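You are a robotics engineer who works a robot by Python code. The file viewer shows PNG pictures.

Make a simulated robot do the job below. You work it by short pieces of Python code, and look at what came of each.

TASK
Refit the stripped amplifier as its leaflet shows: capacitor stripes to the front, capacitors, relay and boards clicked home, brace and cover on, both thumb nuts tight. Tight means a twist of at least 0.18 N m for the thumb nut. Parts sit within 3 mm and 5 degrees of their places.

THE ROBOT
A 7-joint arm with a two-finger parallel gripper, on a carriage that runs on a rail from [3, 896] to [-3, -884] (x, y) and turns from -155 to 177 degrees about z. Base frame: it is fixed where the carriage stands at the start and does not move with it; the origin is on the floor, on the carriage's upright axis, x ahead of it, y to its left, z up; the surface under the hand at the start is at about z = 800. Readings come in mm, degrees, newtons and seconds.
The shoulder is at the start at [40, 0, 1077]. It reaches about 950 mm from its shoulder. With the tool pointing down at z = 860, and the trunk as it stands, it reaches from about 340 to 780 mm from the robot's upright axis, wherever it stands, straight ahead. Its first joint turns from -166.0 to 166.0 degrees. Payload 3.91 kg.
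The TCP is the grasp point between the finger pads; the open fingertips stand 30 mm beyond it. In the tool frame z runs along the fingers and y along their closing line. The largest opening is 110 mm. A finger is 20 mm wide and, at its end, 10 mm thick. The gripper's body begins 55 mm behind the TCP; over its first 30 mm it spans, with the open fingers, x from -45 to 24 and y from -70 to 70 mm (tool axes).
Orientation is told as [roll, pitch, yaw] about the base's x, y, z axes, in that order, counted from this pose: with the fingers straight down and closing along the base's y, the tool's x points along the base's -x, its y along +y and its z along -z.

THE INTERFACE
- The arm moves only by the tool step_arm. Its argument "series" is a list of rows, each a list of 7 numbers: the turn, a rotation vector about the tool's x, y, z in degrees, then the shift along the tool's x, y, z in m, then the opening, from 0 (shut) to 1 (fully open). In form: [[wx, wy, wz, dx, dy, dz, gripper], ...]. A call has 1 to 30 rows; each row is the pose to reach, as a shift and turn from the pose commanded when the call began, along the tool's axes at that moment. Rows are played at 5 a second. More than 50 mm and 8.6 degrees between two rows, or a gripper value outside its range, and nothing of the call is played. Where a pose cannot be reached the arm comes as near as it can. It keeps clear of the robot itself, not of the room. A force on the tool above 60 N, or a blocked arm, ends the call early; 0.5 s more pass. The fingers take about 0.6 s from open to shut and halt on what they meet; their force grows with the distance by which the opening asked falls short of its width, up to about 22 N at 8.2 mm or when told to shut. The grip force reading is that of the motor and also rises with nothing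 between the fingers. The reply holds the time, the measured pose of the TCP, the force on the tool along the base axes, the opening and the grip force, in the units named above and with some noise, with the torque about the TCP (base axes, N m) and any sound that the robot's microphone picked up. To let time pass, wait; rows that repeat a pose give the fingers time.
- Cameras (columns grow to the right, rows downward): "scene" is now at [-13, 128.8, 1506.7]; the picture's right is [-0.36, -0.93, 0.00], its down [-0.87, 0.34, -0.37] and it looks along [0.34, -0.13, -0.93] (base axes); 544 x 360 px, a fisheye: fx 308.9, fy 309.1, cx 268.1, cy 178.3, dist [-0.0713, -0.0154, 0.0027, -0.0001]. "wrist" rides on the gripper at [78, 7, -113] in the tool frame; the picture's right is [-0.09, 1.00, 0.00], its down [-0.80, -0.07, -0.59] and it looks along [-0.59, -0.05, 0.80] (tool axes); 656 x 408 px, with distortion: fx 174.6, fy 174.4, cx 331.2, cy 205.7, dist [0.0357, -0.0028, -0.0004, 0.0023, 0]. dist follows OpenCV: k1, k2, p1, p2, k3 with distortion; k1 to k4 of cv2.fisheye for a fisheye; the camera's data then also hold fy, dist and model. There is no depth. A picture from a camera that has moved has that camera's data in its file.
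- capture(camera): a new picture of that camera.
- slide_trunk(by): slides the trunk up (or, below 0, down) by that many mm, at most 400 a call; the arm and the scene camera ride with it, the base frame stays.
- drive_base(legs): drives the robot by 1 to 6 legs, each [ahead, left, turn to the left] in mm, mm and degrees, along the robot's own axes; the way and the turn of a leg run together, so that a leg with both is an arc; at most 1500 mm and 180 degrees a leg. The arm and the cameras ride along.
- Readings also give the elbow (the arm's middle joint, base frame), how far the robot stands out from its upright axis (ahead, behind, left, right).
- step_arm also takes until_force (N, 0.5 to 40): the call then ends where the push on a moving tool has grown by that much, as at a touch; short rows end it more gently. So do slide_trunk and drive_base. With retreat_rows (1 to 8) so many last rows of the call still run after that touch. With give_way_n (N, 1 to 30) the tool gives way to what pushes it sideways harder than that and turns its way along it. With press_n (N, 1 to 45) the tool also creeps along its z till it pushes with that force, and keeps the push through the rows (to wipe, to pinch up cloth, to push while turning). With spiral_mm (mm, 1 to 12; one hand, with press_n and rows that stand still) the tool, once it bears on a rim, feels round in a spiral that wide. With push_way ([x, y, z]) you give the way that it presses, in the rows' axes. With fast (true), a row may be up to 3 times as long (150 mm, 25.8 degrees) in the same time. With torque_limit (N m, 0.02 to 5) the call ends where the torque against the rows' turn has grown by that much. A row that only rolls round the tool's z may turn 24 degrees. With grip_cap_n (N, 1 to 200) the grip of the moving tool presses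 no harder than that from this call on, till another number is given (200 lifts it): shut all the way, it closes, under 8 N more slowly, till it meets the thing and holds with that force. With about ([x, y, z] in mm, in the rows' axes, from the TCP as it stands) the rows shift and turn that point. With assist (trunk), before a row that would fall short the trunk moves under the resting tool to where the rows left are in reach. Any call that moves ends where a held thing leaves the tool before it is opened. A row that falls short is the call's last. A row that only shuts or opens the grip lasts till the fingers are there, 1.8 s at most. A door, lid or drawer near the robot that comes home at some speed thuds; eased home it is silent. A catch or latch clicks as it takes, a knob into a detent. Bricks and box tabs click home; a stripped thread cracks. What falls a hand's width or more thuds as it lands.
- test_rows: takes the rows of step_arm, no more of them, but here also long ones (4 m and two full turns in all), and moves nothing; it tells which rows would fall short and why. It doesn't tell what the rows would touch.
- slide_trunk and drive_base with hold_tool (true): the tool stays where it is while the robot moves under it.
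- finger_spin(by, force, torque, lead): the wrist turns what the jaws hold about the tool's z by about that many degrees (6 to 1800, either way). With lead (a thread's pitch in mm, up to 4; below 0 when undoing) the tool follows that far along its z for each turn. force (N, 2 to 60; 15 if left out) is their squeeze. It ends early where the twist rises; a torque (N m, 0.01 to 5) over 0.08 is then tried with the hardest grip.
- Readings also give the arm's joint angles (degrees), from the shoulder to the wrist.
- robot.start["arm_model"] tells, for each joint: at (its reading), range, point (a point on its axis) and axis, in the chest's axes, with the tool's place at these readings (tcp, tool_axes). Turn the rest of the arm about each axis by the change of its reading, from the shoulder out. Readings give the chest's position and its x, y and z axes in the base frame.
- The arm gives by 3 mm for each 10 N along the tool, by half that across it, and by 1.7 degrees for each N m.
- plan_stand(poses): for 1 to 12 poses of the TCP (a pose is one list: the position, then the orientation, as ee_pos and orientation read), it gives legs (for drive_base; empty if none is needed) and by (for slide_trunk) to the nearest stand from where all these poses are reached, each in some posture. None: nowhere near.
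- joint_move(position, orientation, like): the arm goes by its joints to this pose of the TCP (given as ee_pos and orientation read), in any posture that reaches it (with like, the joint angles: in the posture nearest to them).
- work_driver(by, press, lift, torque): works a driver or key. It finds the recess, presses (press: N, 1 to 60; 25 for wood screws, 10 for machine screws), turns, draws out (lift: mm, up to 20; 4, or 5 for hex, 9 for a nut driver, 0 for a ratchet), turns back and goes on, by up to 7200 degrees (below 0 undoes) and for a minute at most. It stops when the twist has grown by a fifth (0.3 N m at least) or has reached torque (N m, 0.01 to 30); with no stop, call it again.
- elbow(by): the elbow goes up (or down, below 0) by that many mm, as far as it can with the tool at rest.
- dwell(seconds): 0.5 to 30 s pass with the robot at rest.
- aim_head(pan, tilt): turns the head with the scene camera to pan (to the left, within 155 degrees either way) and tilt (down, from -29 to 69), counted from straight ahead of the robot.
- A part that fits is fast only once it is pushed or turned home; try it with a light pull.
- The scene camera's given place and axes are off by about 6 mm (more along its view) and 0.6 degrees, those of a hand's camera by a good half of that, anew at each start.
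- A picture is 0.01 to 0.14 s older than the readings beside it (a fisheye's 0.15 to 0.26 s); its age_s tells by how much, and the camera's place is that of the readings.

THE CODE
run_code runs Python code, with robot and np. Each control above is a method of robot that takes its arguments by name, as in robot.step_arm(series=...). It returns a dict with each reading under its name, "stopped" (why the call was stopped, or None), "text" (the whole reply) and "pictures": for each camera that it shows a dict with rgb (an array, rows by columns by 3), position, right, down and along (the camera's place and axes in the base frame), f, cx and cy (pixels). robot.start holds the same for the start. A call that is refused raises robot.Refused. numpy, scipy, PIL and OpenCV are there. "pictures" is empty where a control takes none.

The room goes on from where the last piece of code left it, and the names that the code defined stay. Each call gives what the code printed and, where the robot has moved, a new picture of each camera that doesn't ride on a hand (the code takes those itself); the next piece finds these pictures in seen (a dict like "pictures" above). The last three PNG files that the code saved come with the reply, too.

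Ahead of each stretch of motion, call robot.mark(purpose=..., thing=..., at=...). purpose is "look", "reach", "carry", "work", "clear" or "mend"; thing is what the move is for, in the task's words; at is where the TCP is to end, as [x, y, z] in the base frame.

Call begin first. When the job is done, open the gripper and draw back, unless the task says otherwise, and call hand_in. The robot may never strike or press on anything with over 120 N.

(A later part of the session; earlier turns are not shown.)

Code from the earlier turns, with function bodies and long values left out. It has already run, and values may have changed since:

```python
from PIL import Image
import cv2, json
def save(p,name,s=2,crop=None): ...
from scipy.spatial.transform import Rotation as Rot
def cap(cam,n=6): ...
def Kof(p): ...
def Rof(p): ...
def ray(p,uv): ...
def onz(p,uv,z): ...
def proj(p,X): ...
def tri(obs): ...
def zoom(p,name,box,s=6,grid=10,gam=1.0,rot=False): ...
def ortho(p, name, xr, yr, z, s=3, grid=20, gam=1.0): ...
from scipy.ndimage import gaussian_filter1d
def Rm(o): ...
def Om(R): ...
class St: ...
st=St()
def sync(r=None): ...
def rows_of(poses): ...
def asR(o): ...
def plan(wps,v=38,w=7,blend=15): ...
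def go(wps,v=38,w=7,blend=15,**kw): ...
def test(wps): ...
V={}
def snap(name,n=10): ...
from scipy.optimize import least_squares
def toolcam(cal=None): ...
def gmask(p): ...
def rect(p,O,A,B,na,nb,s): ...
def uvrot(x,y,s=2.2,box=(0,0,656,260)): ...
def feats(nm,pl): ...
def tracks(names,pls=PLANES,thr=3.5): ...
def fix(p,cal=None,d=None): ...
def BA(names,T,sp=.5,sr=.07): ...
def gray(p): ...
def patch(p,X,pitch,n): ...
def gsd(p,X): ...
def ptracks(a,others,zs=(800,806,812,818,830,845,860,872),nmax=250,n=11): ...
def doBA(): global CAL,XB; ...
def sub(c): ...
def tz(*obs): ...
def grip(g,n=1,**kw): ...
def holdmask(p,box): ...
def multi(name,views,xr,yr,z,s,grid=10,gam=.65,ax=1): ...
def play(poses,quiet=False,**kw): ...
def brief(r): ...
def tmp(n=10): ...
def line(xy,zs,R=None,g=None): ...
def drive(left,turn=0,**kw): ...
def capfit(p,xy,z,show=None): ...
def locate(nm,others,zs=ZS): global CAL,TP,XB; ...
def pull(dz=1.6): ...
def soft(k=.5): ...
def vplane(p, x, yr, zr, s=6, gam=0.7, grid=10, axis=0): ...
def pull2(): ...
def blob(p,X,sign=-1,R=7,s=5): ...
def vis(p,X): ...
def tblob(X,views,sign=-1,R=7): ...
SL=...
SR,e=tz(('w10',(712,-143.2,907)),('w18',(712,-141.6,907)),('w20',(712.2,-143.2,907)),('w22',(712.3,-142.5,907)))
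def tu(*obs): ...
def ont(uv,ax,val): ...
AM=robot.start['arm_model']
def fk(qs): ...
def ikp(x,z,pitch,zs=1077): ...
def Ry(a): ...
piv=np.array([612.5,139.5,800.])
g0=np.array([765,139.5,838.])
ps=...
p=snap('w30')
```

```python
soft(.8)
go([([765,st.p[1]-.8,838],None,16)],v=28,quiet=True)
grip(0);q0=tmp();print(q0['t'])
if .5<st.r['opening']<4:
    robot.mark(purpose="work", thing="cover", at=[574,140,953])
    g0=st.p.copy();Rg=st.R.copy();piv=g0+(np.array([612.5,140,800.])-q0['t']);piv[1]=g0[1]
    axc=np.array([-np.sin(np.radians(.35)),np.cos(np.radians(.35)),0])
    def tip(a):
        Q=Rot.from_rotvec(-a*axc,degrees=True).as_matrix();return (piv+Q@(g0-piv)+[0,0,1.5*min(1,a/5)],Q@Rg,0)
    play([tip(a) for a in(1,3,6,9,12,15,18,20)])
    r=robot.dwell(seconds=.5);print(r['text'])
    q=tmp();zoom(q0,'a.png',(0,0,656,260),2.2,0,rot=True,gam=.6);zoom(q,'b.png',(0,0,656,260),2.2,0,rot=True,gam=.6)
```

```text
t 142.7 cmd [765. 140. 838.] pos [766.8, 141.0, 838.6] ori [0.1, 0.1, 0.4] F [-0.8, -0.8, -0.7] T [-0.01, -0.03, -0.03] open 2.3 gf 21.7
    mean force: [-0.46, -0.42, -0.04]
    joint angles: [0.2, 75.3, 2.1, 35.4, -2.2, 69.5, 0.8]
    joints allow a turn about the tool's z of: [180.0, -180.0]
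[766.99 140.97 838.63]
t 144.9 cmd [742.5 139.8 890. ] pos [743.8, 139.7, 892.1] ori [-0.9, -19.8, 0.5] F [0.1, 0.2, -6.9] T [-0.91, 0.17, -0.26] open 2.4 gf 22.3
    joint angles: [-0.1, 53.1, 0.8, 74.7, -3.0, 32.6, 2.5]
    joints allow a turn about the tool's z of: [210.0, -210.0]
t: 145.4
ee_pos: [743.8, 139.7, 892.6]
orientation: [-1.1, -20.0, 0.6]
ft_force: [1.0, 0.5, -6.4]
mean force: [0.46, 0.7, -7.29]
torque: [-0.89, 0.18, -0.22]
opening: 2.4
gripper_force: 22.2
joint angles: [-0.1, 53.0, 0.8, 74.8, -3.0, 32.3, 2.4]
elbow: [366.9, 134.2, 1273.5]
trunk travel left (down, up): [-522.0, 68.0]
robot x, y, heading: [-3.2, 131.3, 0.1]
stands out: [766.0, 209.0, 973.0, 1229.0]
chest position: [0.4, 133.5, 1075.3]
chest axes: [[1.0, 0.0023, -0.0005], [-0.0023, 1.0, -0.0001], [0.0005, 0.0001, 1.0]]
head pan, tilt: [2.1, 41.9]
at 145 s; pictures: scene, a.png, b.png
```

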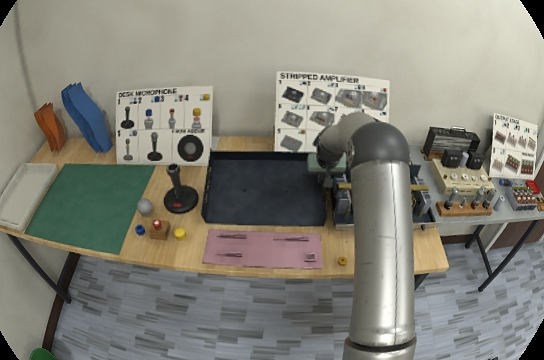

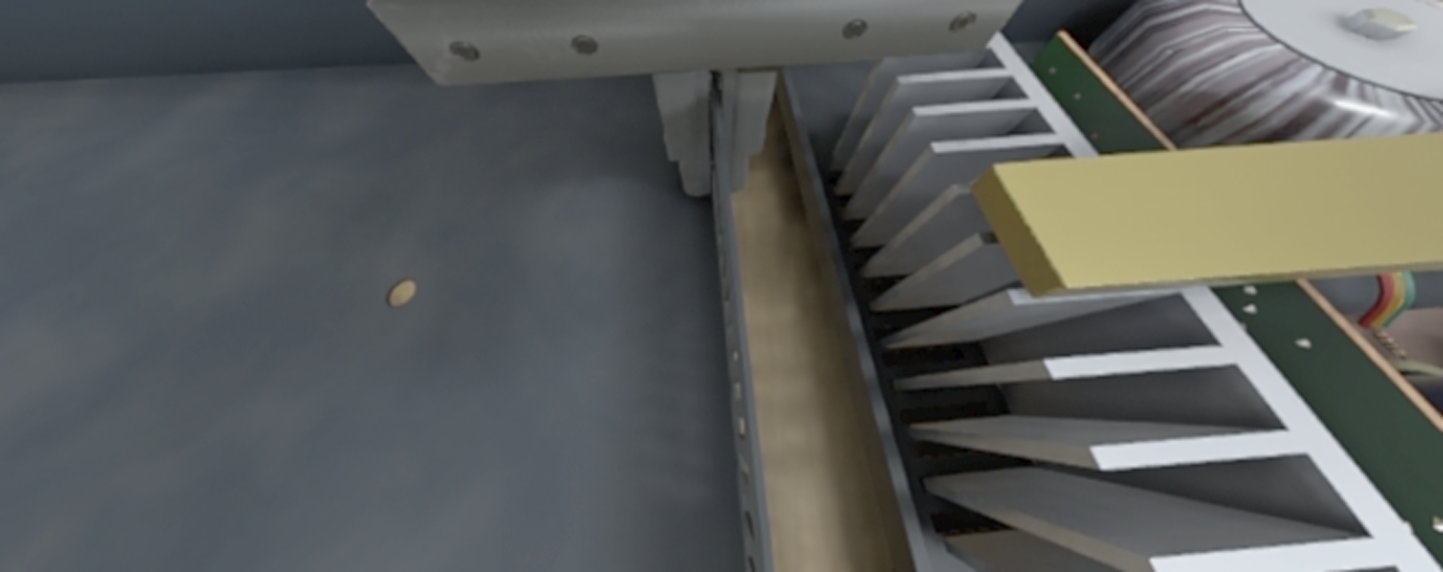

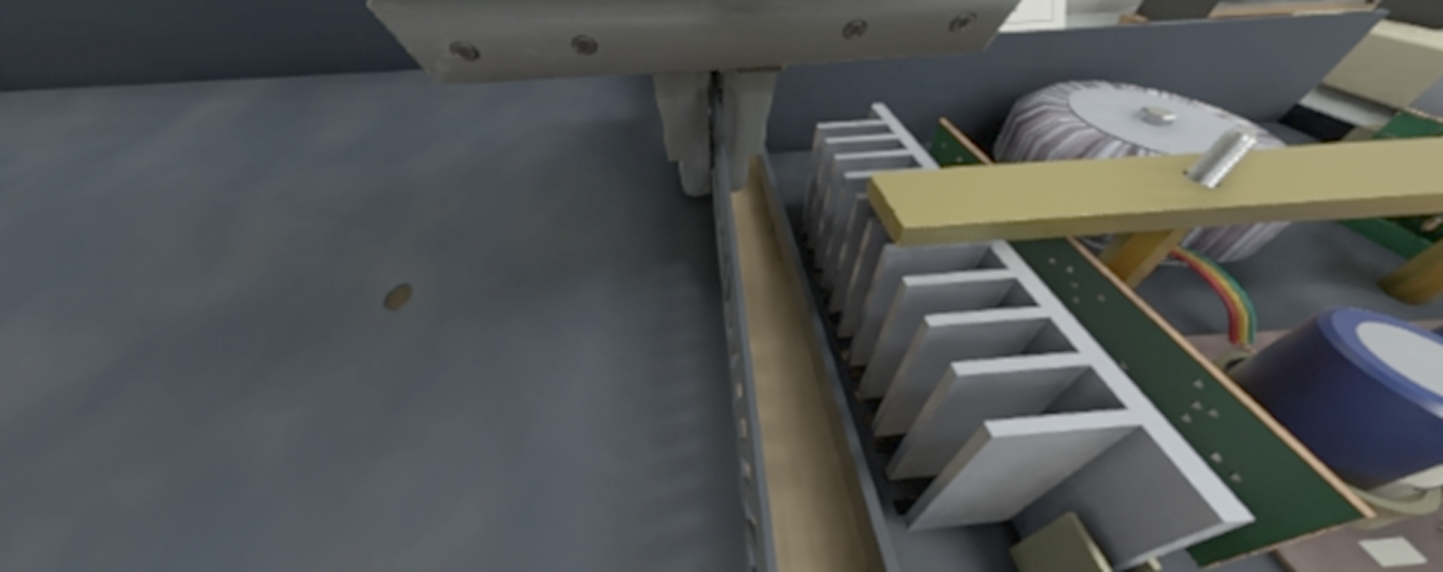

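```python
play([tip(a) for a in [22,25]+list(np.arange(29,78,4.))+[80,82.5,84]])
r=robot.dwell(seconds=.5);st.r=r;brief(r)
q=tmp();zoom(q,'b.png',(0,0,656,260),2.2,0,rot=True,gam=.6)
s=cap('scene',6);zoom(s,'a.png',(160,100,400,290),5,0,gam=.7)
```

```text
t 149.4 cmd [588.2 138.9 958.5] pos [589.8, 139.0, 958.8] ori [6.0, -83.7, -4.8] F [0.3, 1.2, -5.2] T [-0.44, 0.1, -0.03] open 2.5 gf 21.6
    joint angles: [-4.2, 41.5, -4.4, 134.1, -0.4, -79.2, 3.6]
    joints allow a turn about the tool's z of: [280.0, -270.0]
t 149.9 cmd [588.2 138.9 958.5] pos [590.0, 138.8, 958.8] ori [5.8, -83.5, -4.8] F [0.2, 1.1, -3.9] T [-0.43, 0.09, 0.0] open 2.5 gf 21.2
    mean force: [0.32, 2.19, -4.84]
    joint angles: [-4.2, 41.4, -4.4, 134.1, -0.4, -79.1, 3.6]
at 150 s; pictures: scene, b.png, a.png
```

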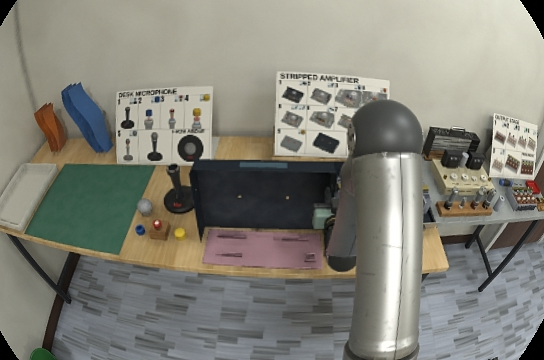

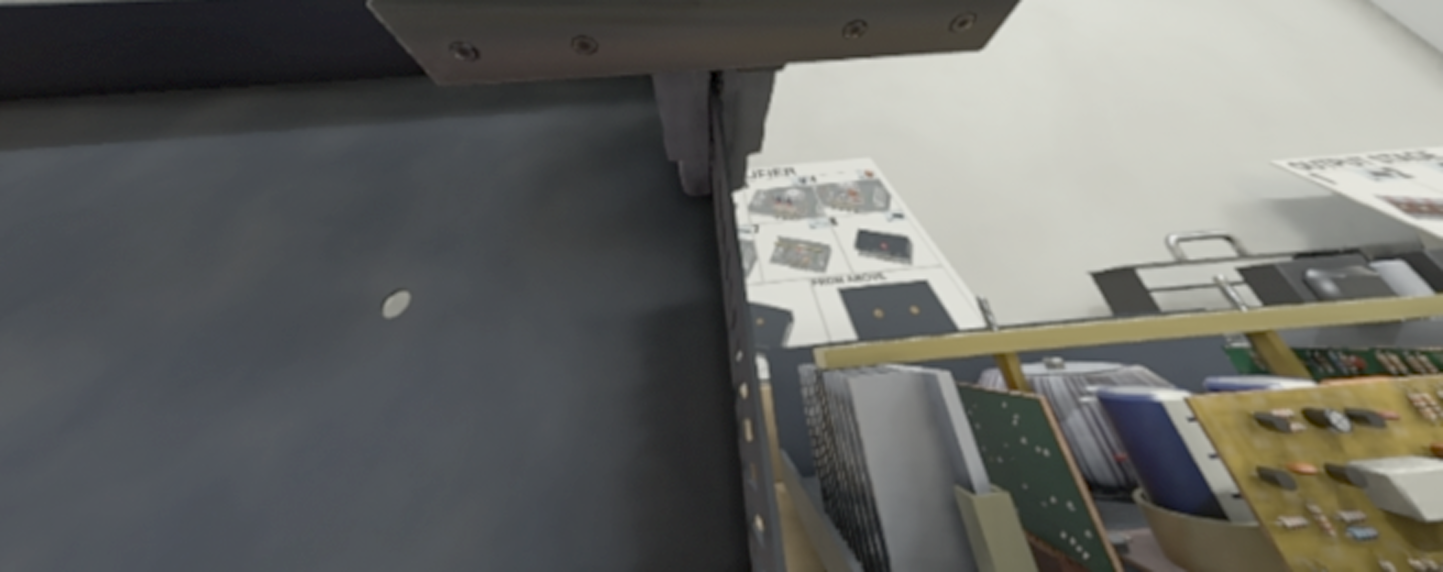

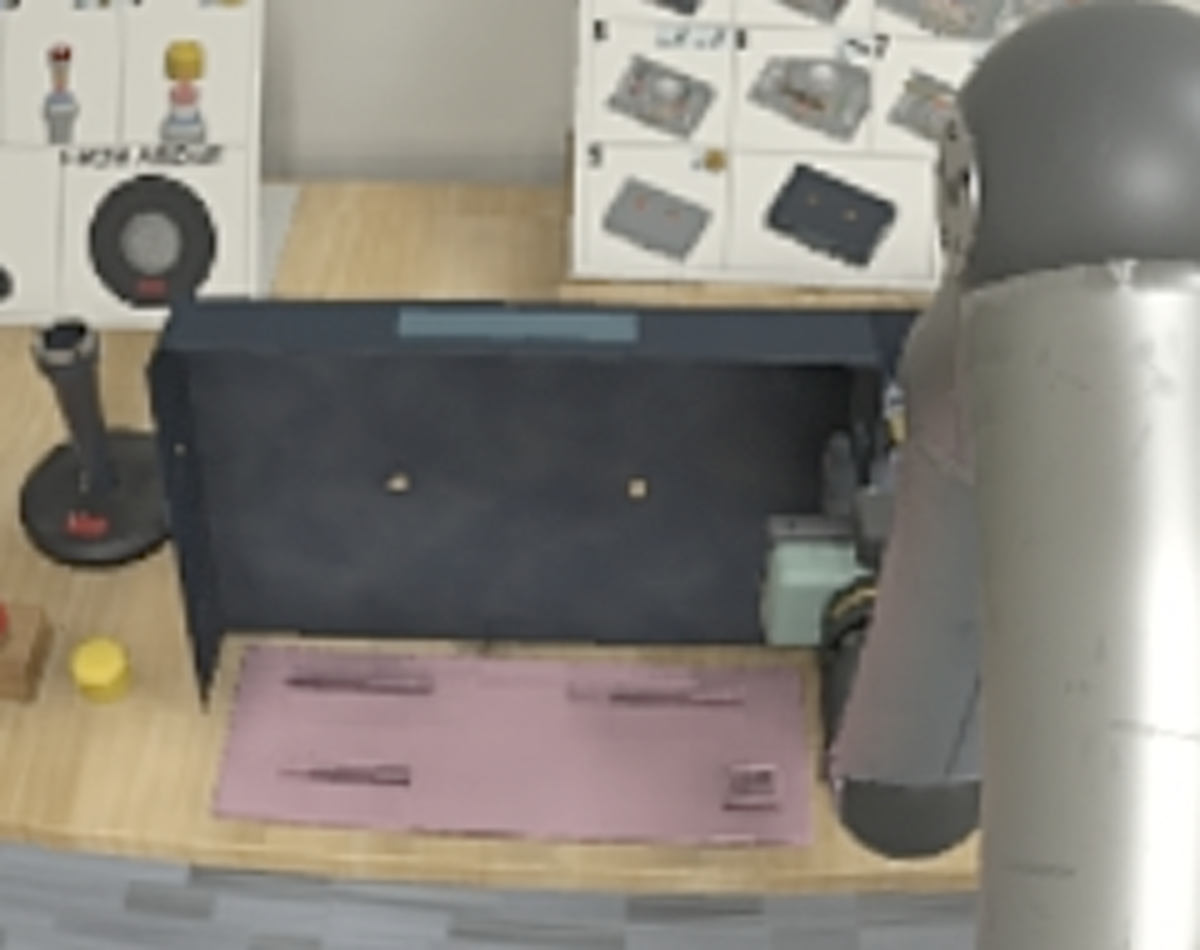

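```python
def cop(W=9.4,xc=599):
    F=np.array(st.r.get('mean force',st.r['ft_force']));T=np.array(st.r['torque'])*1000;t=np.array(st.r['ee_pos']);N=W+F[2];zp=800-t[2]
    R=Rm(st.r['orientation'])
    print('N',N,'cop x',t[0]+((xc-t[0])*W+zp*F[0]-T[1])/N,'y',(T[0]+183*W+zp*F[1])/N,'tool z',R[:,2]*57.3,'tool x',R[:,0]*57.3)
def tip2(a,dz): 
    p_,R_,g_=tip(a);return (p_+[0,.3,dz],R_,g_)
play([tip2(85.5,-.2),tip2(87,-.5),tip2(88,-.6),tip2(88.8,-.7),tip2(88.8,-.7),tip2(88.8,-.7)]);cop(xc=601.5)
q=tmp();zoom(q,'b.png',(0,0,656,260),2.2,0,rot=True,gam=.6)
for nm,pp,uv in [('q0',q0,uvrot(402,293)),('q',q,uvrot(396,304))]:
    print(nm,ont(uv,1,114.3))
s=cap('scene',8);zoom(s,'a.png',(160,100,400,290),5,0,gam=.7)
```

```text
t 151.1 cmd [575.1 139.1 955.4] pos [574.9, 139.0, 956.9] ori [17.5, -88.7, -16.8] F [-2.3, -1.1, -0.3] T [-0.47, 0.16, 0.05] open 2.5 gf 22.3
    mean force: [-1.58, -0.08, -0.75]
    joint angles: [-4.3, 44.7, -4.2, 135.6, 0.6, -88.9, 3.3]
    joints allow a turn about the tool's z of: [270.0, -270.0]
N 8.65 cop x 613.9684393063584 y 145.9828901734104 tool z [57.28  0.7  -1.24] tool x [ -1.24   0.38 -57.29]
q0 [418.3 114.3 870.2]
q [418.5 114.3 871.3]
at 151 s; pictures: scene, b.png, a.png
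```

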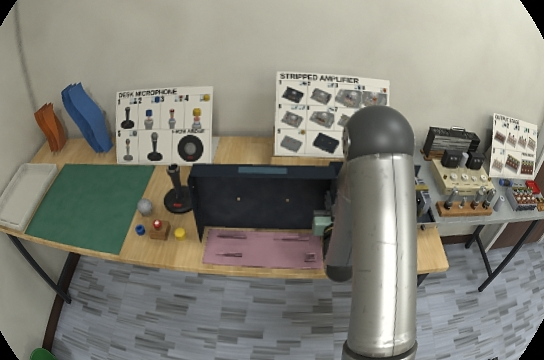

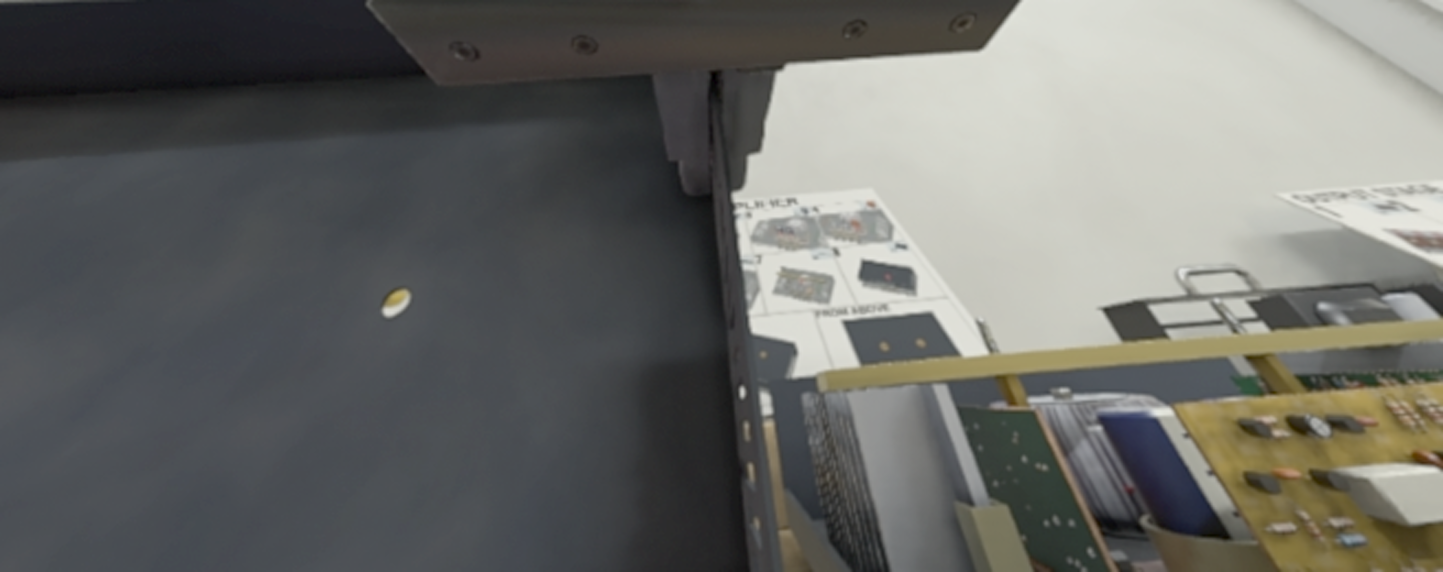

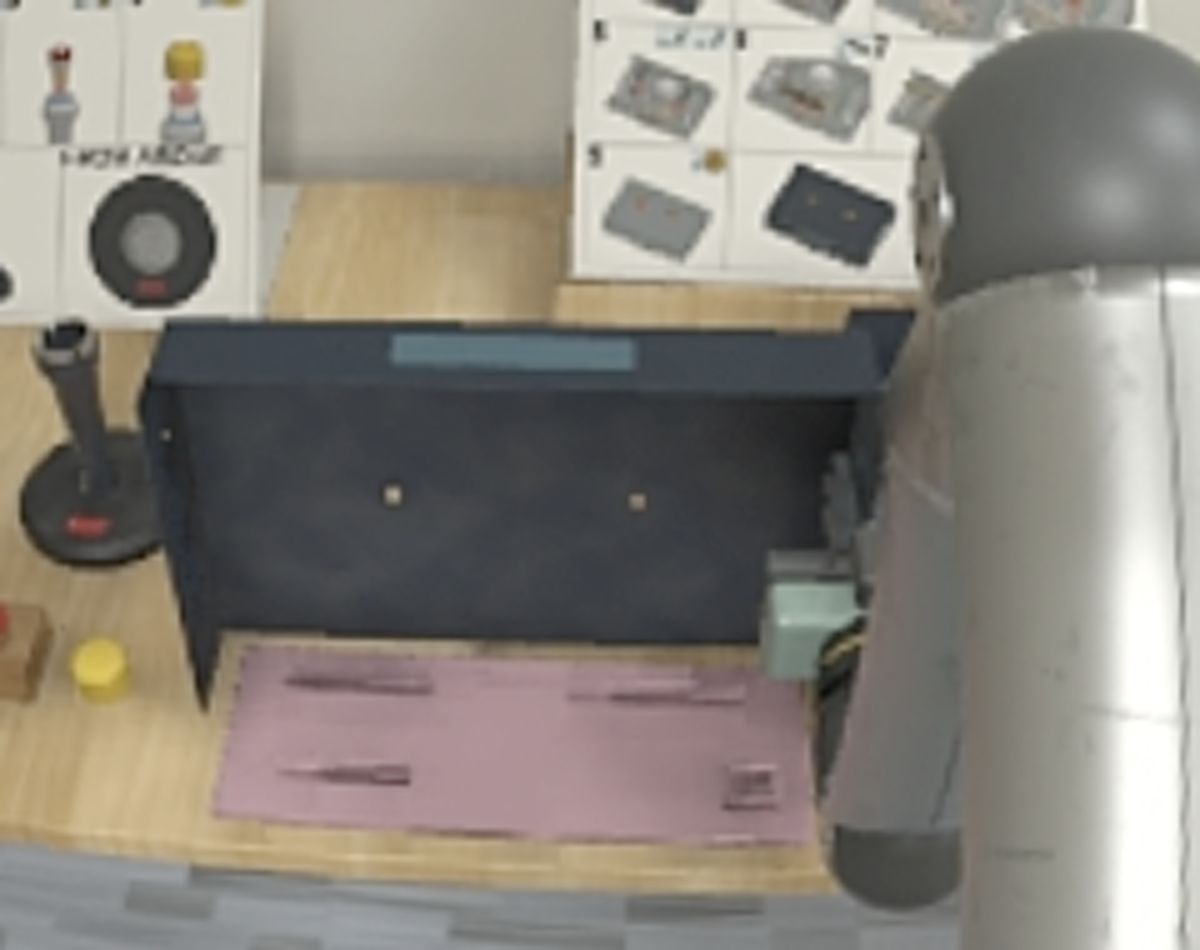

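```python
robot.mark(purpose="clear", thing="cover", at=[520,139,962])
play([tip2(89.3,-.4)],quiet=True);cop(xc=600)
grip(18)
q=tmp();zoom(q,'b.png',(0,0,656,260),2.2,0,rot=True,gam=.6)
sync()
OUT=[([532,139,958],[0,-78,0],None),([506,139,985],[0,-52,0],None),([503,142,1065],[0,-22,-3],30),([525,190,1105],[0,-6,-35],60),([586,322,1105],[0,0,-89.7],76)]
test(OUT)
```

```text
N 6.2 cop x 604.983870967742 y 197.23548387096776 tool z [57.29  0.8  -0.78] tool x [ -0.78   0.18 -57.29]
t 152.5 cmd [573.8 139.1 955.4] pos [573.8, 139.7, 958.1] ori [-4.7, -89.2, 5.1] F [-1.4, -0.5, -0.5] T [-0.04, -0.01, 0.04] open 18.7 gf 0.0
    mean force: [-0.58, 0.05, -0.6]
    joint angles: [-4.6, 44.9, -4.1, 135.6, 1.3, -89.6, 2.8]
    joints allow a turn about the tool's z of: [270.0, -270.0]
every row is in reach
at 153 s; pictures: scene, b.png
```

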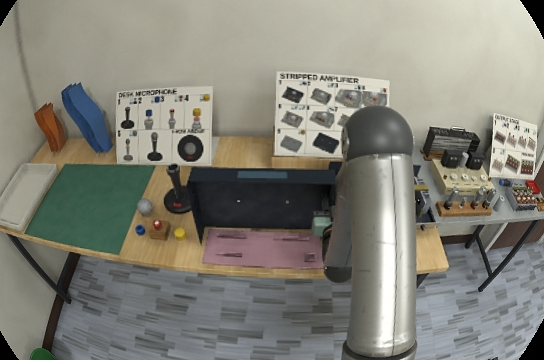

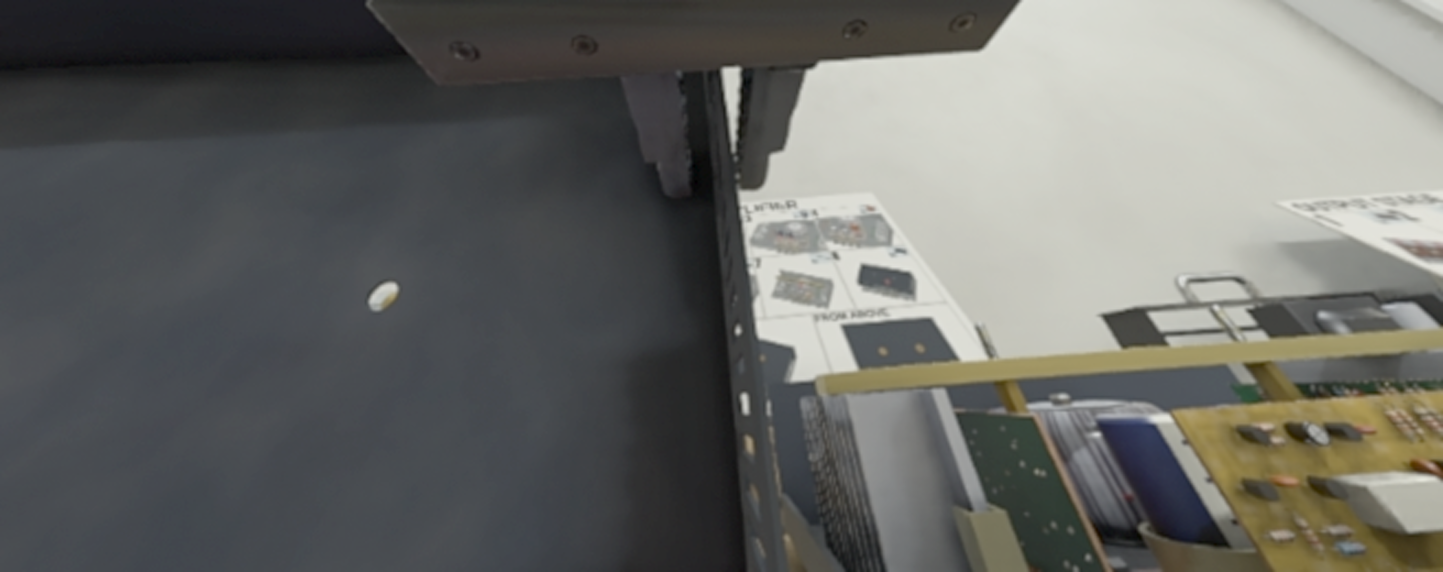

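```python
robot.mark(purpose="reach", thing="cover", at=[586,322,1050])
go(OUT[:3]+[([535,205,1105],[0,-5,-40],60)],v=28,w=6.5,blend=20)
p=snap('w31');zoom(p,'a.png',(0,0,656,260),2.2,0,rot=True,gam=.6)
locate('w31',['w0','w3','w9','w30','w29','w19','w25'],zs=(800,812,816,838,858,866,880,887))
multi('b.png',[p],(520,630),(120,330),1038,6,10,.55)
```

```text
t 156.6 cmd [ 535.  205. 1105.] pos [534.7, 204.1, 1103.8] ori [0.0, -4.8, -40.1] F [0.8, -0.6, -0.3] T [0.02, 0.01, -0.01] open 58.3 gf 0.1
    joint angles: [-31.2, 18.7, -26.9, 98.4, 5.5, 61.4, 43.6]
    joints allow a turn about the tool's z of: [170.0, -230.0]
rms 0.17845908470205218 cal [-0.52 -0.62 -1.71 -0.14  0.25 -0.15] sd [0.23 0.19 0.61 0.05 0.04 0.04]
w31 1 [ 0.09  0.11 -0.02  0.01 -0.01 -0.  ] t [ 535.11  204.29 1103.71] [  0.05  -4.84 -40.15]
at 157 s; pictures: scene, a.png, b.png
```

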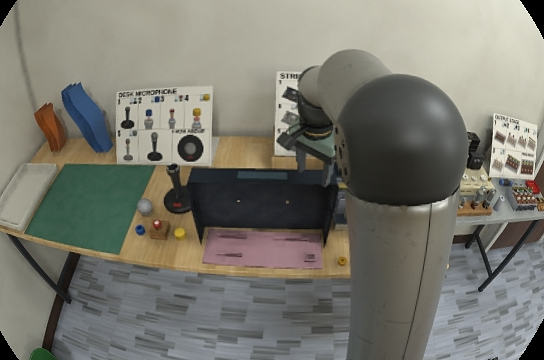

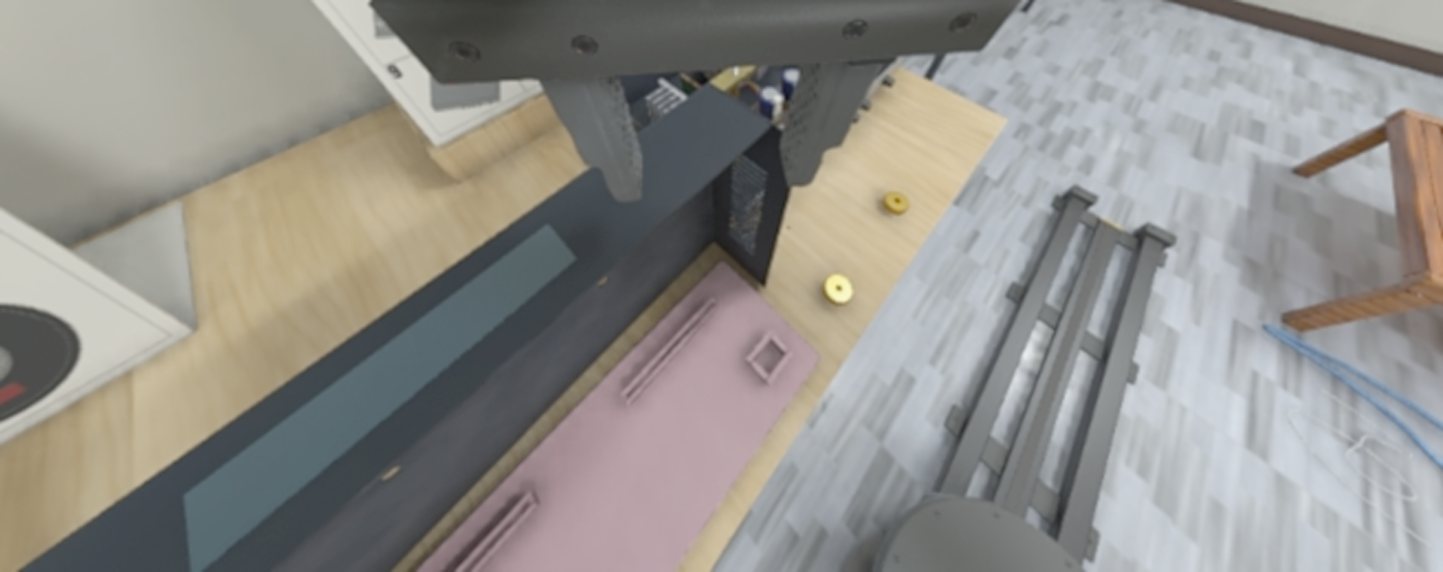

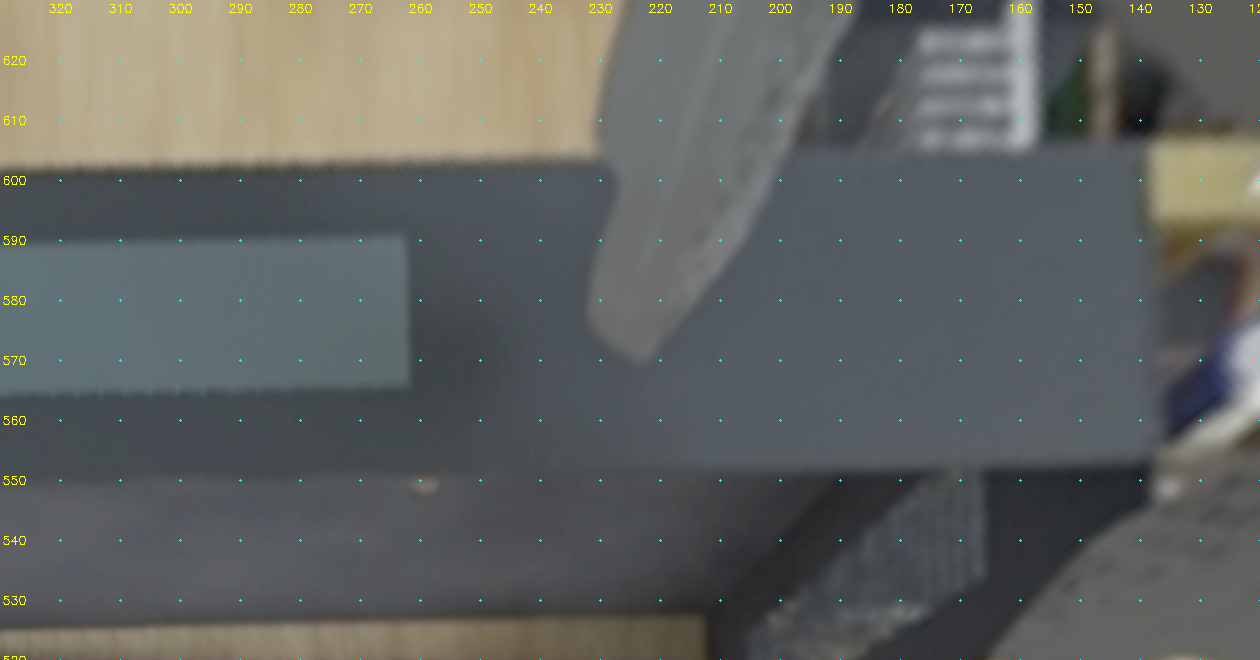

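```python
soft(.6)
go([([572,310,1103],[0,0,-86],76),([575.8,322,1090],[0,0,-88.9],76)],v=30,w=7.5,blend=15)
p=snap('w32');zoom(p,'a.png',(0,0,656,260),2.2,0,rot=True,gam=.6);print(p['t'],Om(p['Rt']))
multi('b.png',['w31','w32'],(535,615),(225,445),1038,6,10,.55,0)
```

```text
t 159.5 cmd [ 575.8  322.  1090. ] pos [575.4, 320.7, 1088.5] ori [0.1, -0.2, -88.8] F [0.4, -0.1, -0.1] T [-0.03, -0.01, 0.03] open 76.3 gf 0.1
    joint angles: [-40.0, 32.0, -30.9, 82.3, 16.5, 70.1, 96.2]
    joints allow a turn about the tool's z of: [100.0, -320.0]
[ 575.4   321.08 1088.3 ] [  0.1   -0.25 -88.82]
at 160 s; pictures: scene, a.png, b.png
```

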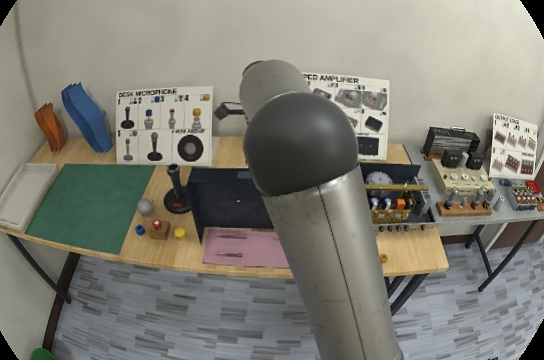

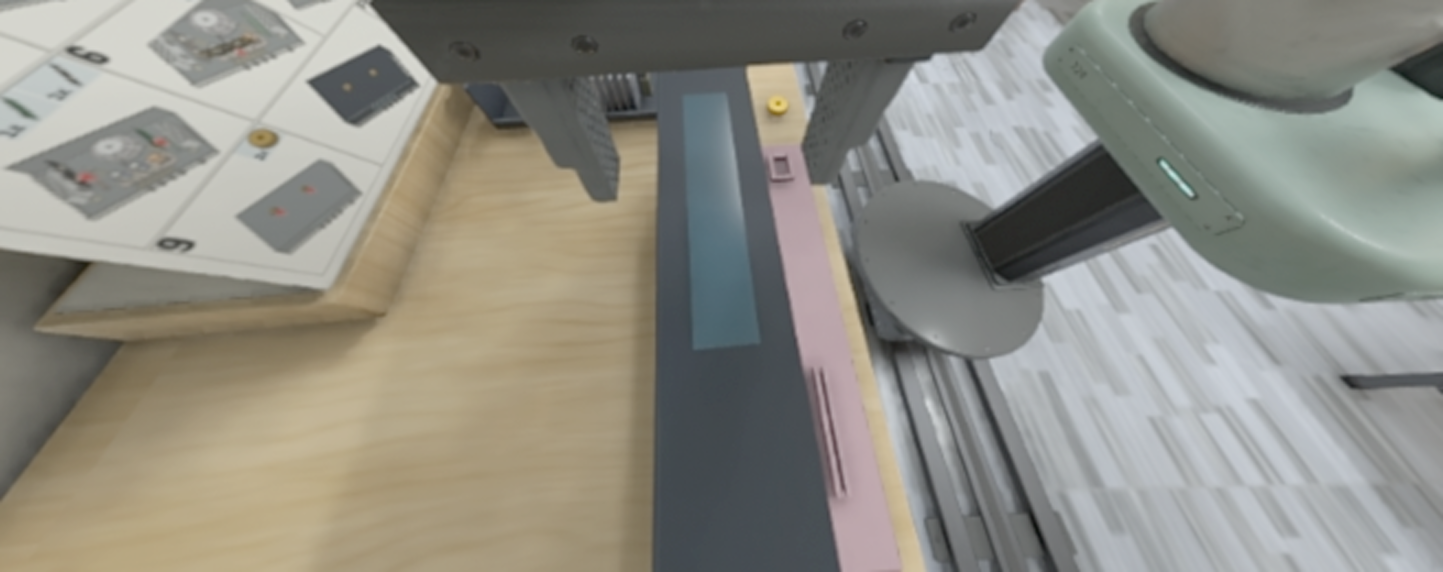

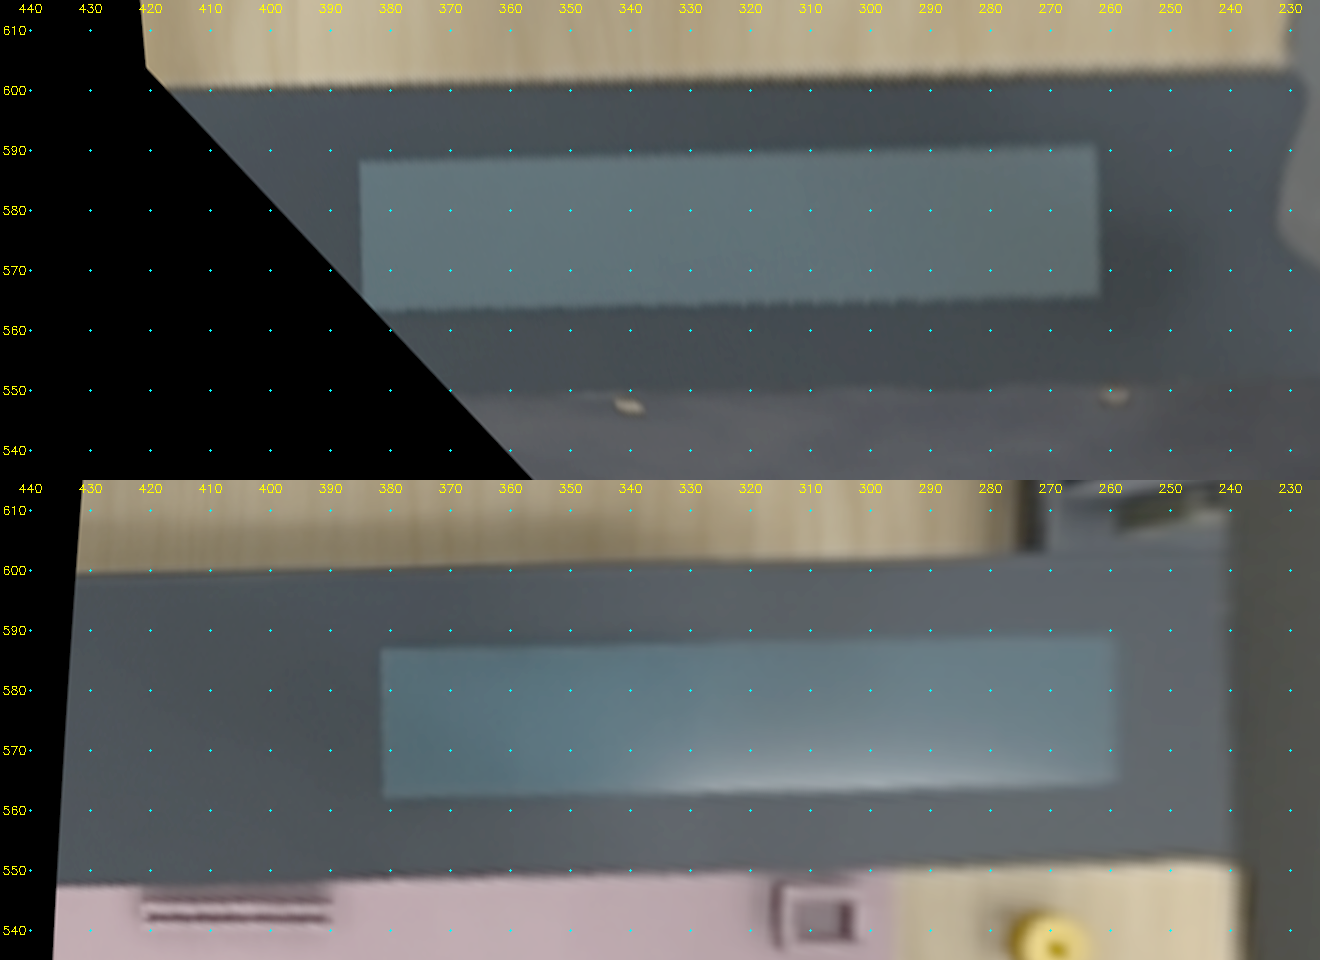

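```python
Z=1038
for a,b in [((588.2,385.2),(586.9,381.6)),((591,262.4),(589.2,259.3)),((565.7,261.8),(564.4,258.8))]: print(tz(('w31',(*a,Z)),('w32',(*b,Z))))
for zz in(1038,1039,1040,1041): print(zz,onz(V['w31'],proj(V['w31'],[(601.9,322,Z),(550,322,Z),(605.7,138.7,Z),(552.3,137.6,Z)]),zz)[:,:2].ravel(),onz(V['w32'],proj(V['w32'],[(601.6,322,Z),(549.8,322,Z)]),zz)[:,0])
soft(.8)
d=np.array([575.5,321.6,1052])-p['t']
go([(st.p+d,[0,0,-88.85],68)],v=18)
p=snap('w33');print(p['t'],Om(p['Rt']))
multi('b.png',['w32','w33'],(535,615),(225,445),1041,6,10,.55,0)
```

```text
(array([ 586.28,  382.36, 1041.63]), [1.4, 0.8])
(array([ 588.88,  262.36, 1041.38]), [0.18, 0.15])
(array([ 564.44,  261.66, 1040.97]), [0.39, 0.29])
1038 [601.9 322.  550.  322.  605.7 138.7 552.3 137.6] [601.6 549.8]
1039 [601.15 321.67 549.55 321.67 604.93 139.43 551.84 138.34] [601.47 549.98]
1040 [600.4  321.34 549.1  321.34 604.16 140.16 551.38 139.08] [601.34 550.17]
1041 [599.66 321.02 548.66 321.02 603.39 140.9  550.92 139.82] [601.21 550.35]
t 160.7 cmd [ 575.6  321.5 1052.5] pos [575.8, 322.7, 1050.9] ori [0.1, -0.3, -88.8] F [0.3, 0.9, -0.2] T [0.01, 0.01, 0.02] open 69.3 gf 0.0
    joint angles: [-39.5, 34.2, -30.0, 85.1, 17.6, 65.5, 95.5]
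    joints allow a turn about the tool's z of: [100.0, -320.0]
[ 576.6   322.5  1051.05] [  0.11  -0.3  -88.79]
at 161 s; pictures: scene, b.png
```

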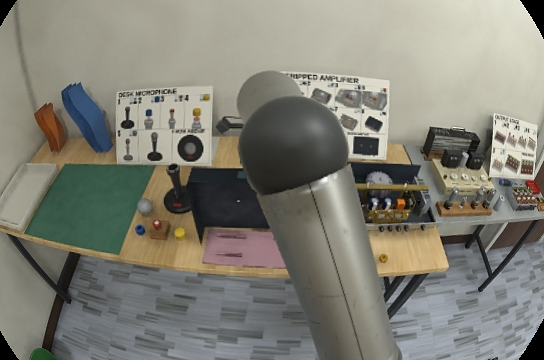

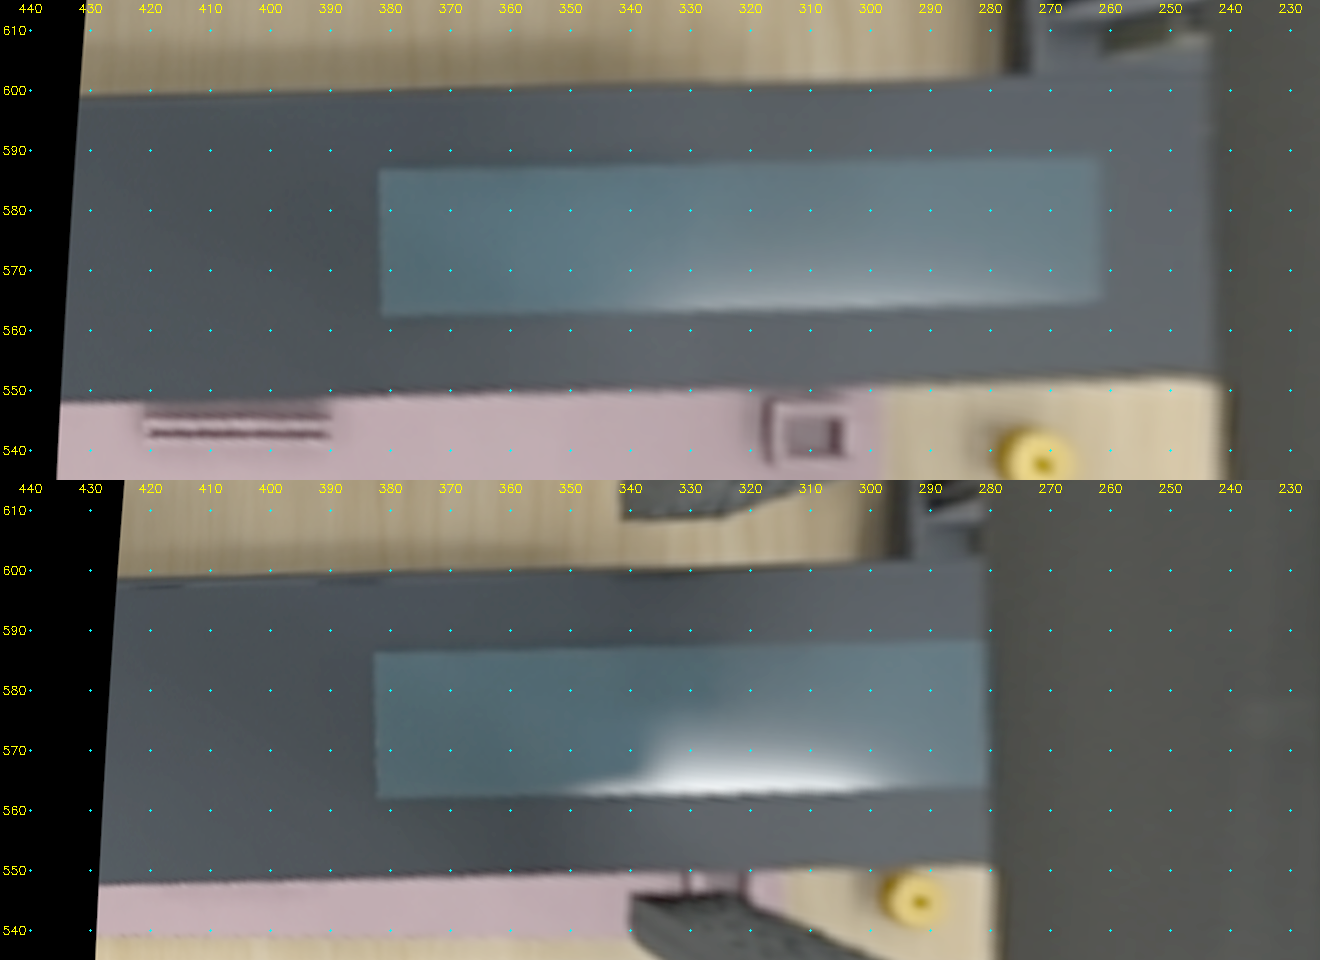

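```python
play([(st.p+[-1.2,0,0],st.R,60)],quiet=True)
grip(0,2);qa=tmp()
if 48<st.r['opening']<53:
    robot.mark(purpose="carry", thing="cover", at=[581,-74,875])
    play([(st.p+[0,0,dz],st.R,0) for dz in(2,6,12,19,24,26)])
    r=robot.dwell(seconds=.8);st.r=r;brief(r)
    qb=tmp()
    print(qa['t'],Om(qa['Rt']),qb['t'],Om(qb['Rt']))
    Image.fromarray(np.hstack([cv2.resize((255*(x['rgb'][0:235,255:395]/255.)**.55).astype(np.uint8),None,fx=3.3,fy=3.3,interpolation=cv2.INTER_CUBIC) for x in(V['w33'],qa,qb)])).save('a.png')
```

```text
t 162.3 cmd [ 574.4  321.5 1052.5] pos [574.4, 321.6, 1053.3] ori [0.1, -0.1, -88.8] F [0.2, -0.8, -0.1] T [0.03, 0.09, 0.02] open 52.0 gf 22.2
    mean force: [-0.31, -0.26, -0.12]
    joint angles: [-39.5, 33.8, -29.9, 85.5, 17.8, 65.4, 95.3]
    joints allow a turn about the tool's z of: [100.0, -320.0]
t 164.0 cmd [ 574.4  321.5 1078.5] pos [575.4, 322.6, 1079.3] ori [-0.1, 0.0, -88.8] F [0.0, 0.7, -9.5] T [0.05, 0.14, -0.04] open 52.0 gf 22.3
    joint angles: [-39.6, 32.5, -30.3, 83.1, 16.9, 69.1, 96.1]
    joints allow a turn about the tool's z of: [100.0, -320.0]
t 164.8 cmd [ 574.4  321.5 1078.5] pos [575.4, 322.5, 1079.3] ori [-0.1, 0.0, -88.8] F [-0.3, -0.6, -8.8] T [0.01, 0.1, 0.02] open 52.0 gf 22.2
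    mean force: [0.0, 0.24, -9.42]
    joint angles: [-39.6, 32.5, -30.3, 83.1, 16.9, 69.0, 96.1]
[ 575.13  322.01 1052.78] [  0.14  -0.04 -88.81] [ 575.35  322.25 1078.91] [ -0.13  -0.04 -88.75]
at 165 s; pictures: scene, a.png
```

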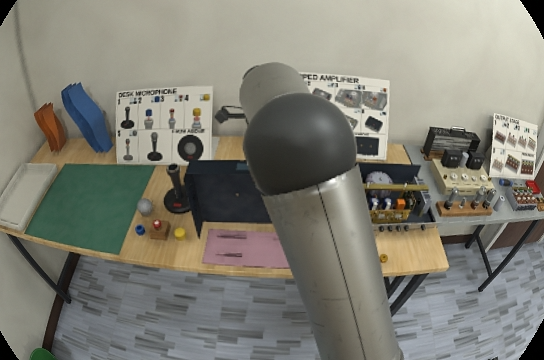

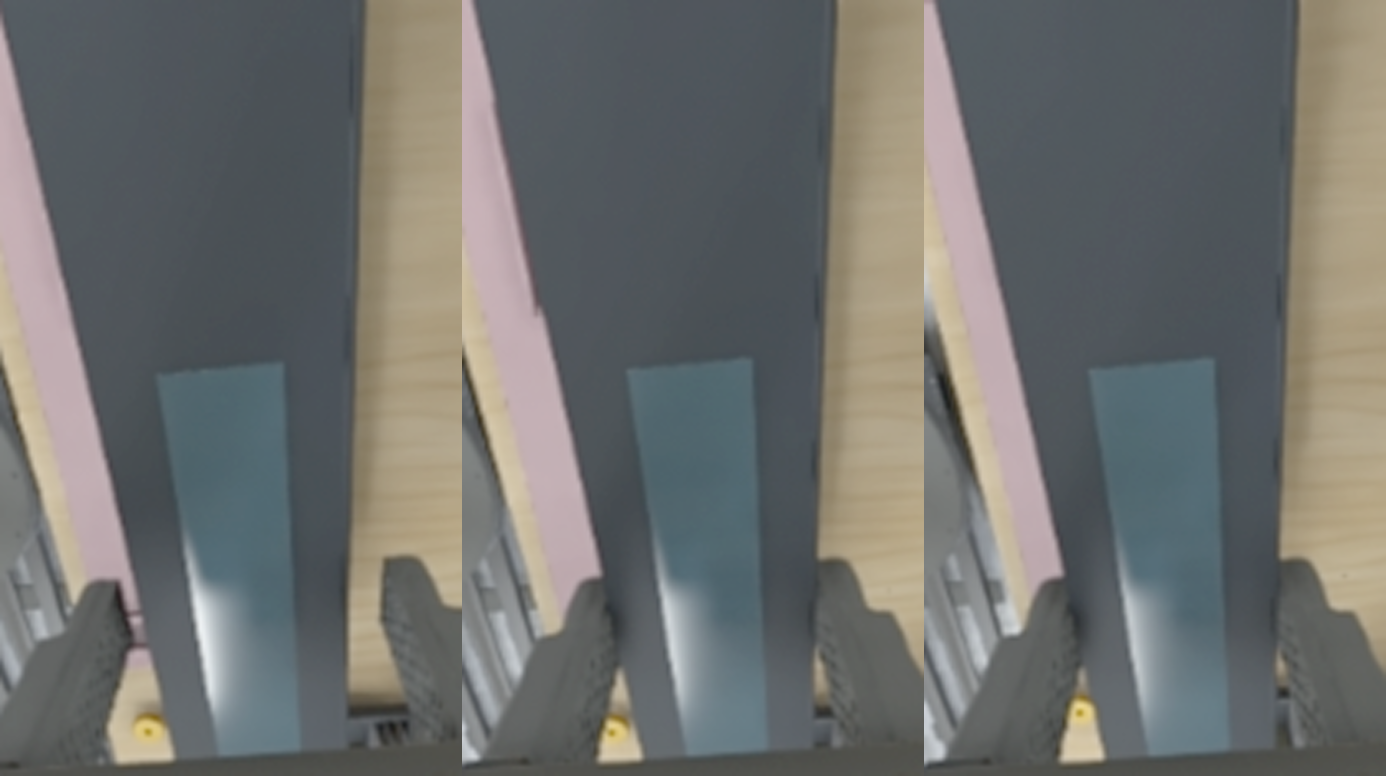

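```python
from scipy.ndimage import map_coordinates as mc
def Rz(a): return Rot.from_euler('z',a,degrees=True).as_matrix()
def edgepts(p,A,B,n=25,rng=3.,ch=None,mask=True):
    A=np.array(A,float);B=np.array(B,float);X=A+np.linspace(0,1,n)[:,None]*(B-A);u=proj(p,X);d=proj(p,X+(B-A)*1e-3)-u
    d/=np.linalg.norm(d,axis=1)[:,None]+1e-12;nr=np.c_[-d[:,1],d[:,0]];s=np.arange(-rng-1,rng+1.01,.1);out=[];gray(p)
    for x,uu,nn in zip(X,u,nr):
        if not(5<uu[0]<650 and 3<uu[1]<400) or (mask and p['gm'][int(uu[1]),int(uu[0])]==0):continue
        pts=uu+s[:,None]*nn
        g=np.sqrt(sum(gaussian_filter1d(mc(p['rgb'][...,c].astype(float),[pts[:,1],pts[:,0]],order=1),7,order=1)**2 for c in range(3)))[10:-10]
        k=g.argmax()
        if 0<k<len(g)-1 and g[k]>.25: out.append((x,uu+s[10+k]*nn,nn,g[k]))
    return out
MID=(SL+SR)/2;YAW=np.degrees(np.arctan2(SR[0]-SL[0],SL[1]-SR[1]));print(MID,YAW)
Image.fromarray(np.vstack([vplane(V[v],830,(-290,130),(850,910),3.3,.5,10) for v in['w30','w9','w3']]+[vplane(q,712,(-290,130),(860,920),3.3,.6,10)])).save('a.png')
A=np.hstack([ortho(V[v],None,(805,860),(-200,-120),886,6,10,.5) for v in['w28','w29']])
B=np.hstack([ortho(V[v],None,(570,625),yr,838,6,10,.5) for v,yr in[('w6',(50,130)),('w10',(-280,-200))]])
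C=np.hstack([ortho(V[v],None,(805,860),yr,886,6,10,.5) for v,yr in[('w3',(50,130)),('w12',(-280,-200))]])
Image.fromarray(np.vstack([A,B,C])).save('b.png')
```

```text
[712.46 -74.12 905.52] 0.5166965622530177
at 165 s; pictures: a.png, b.png
```

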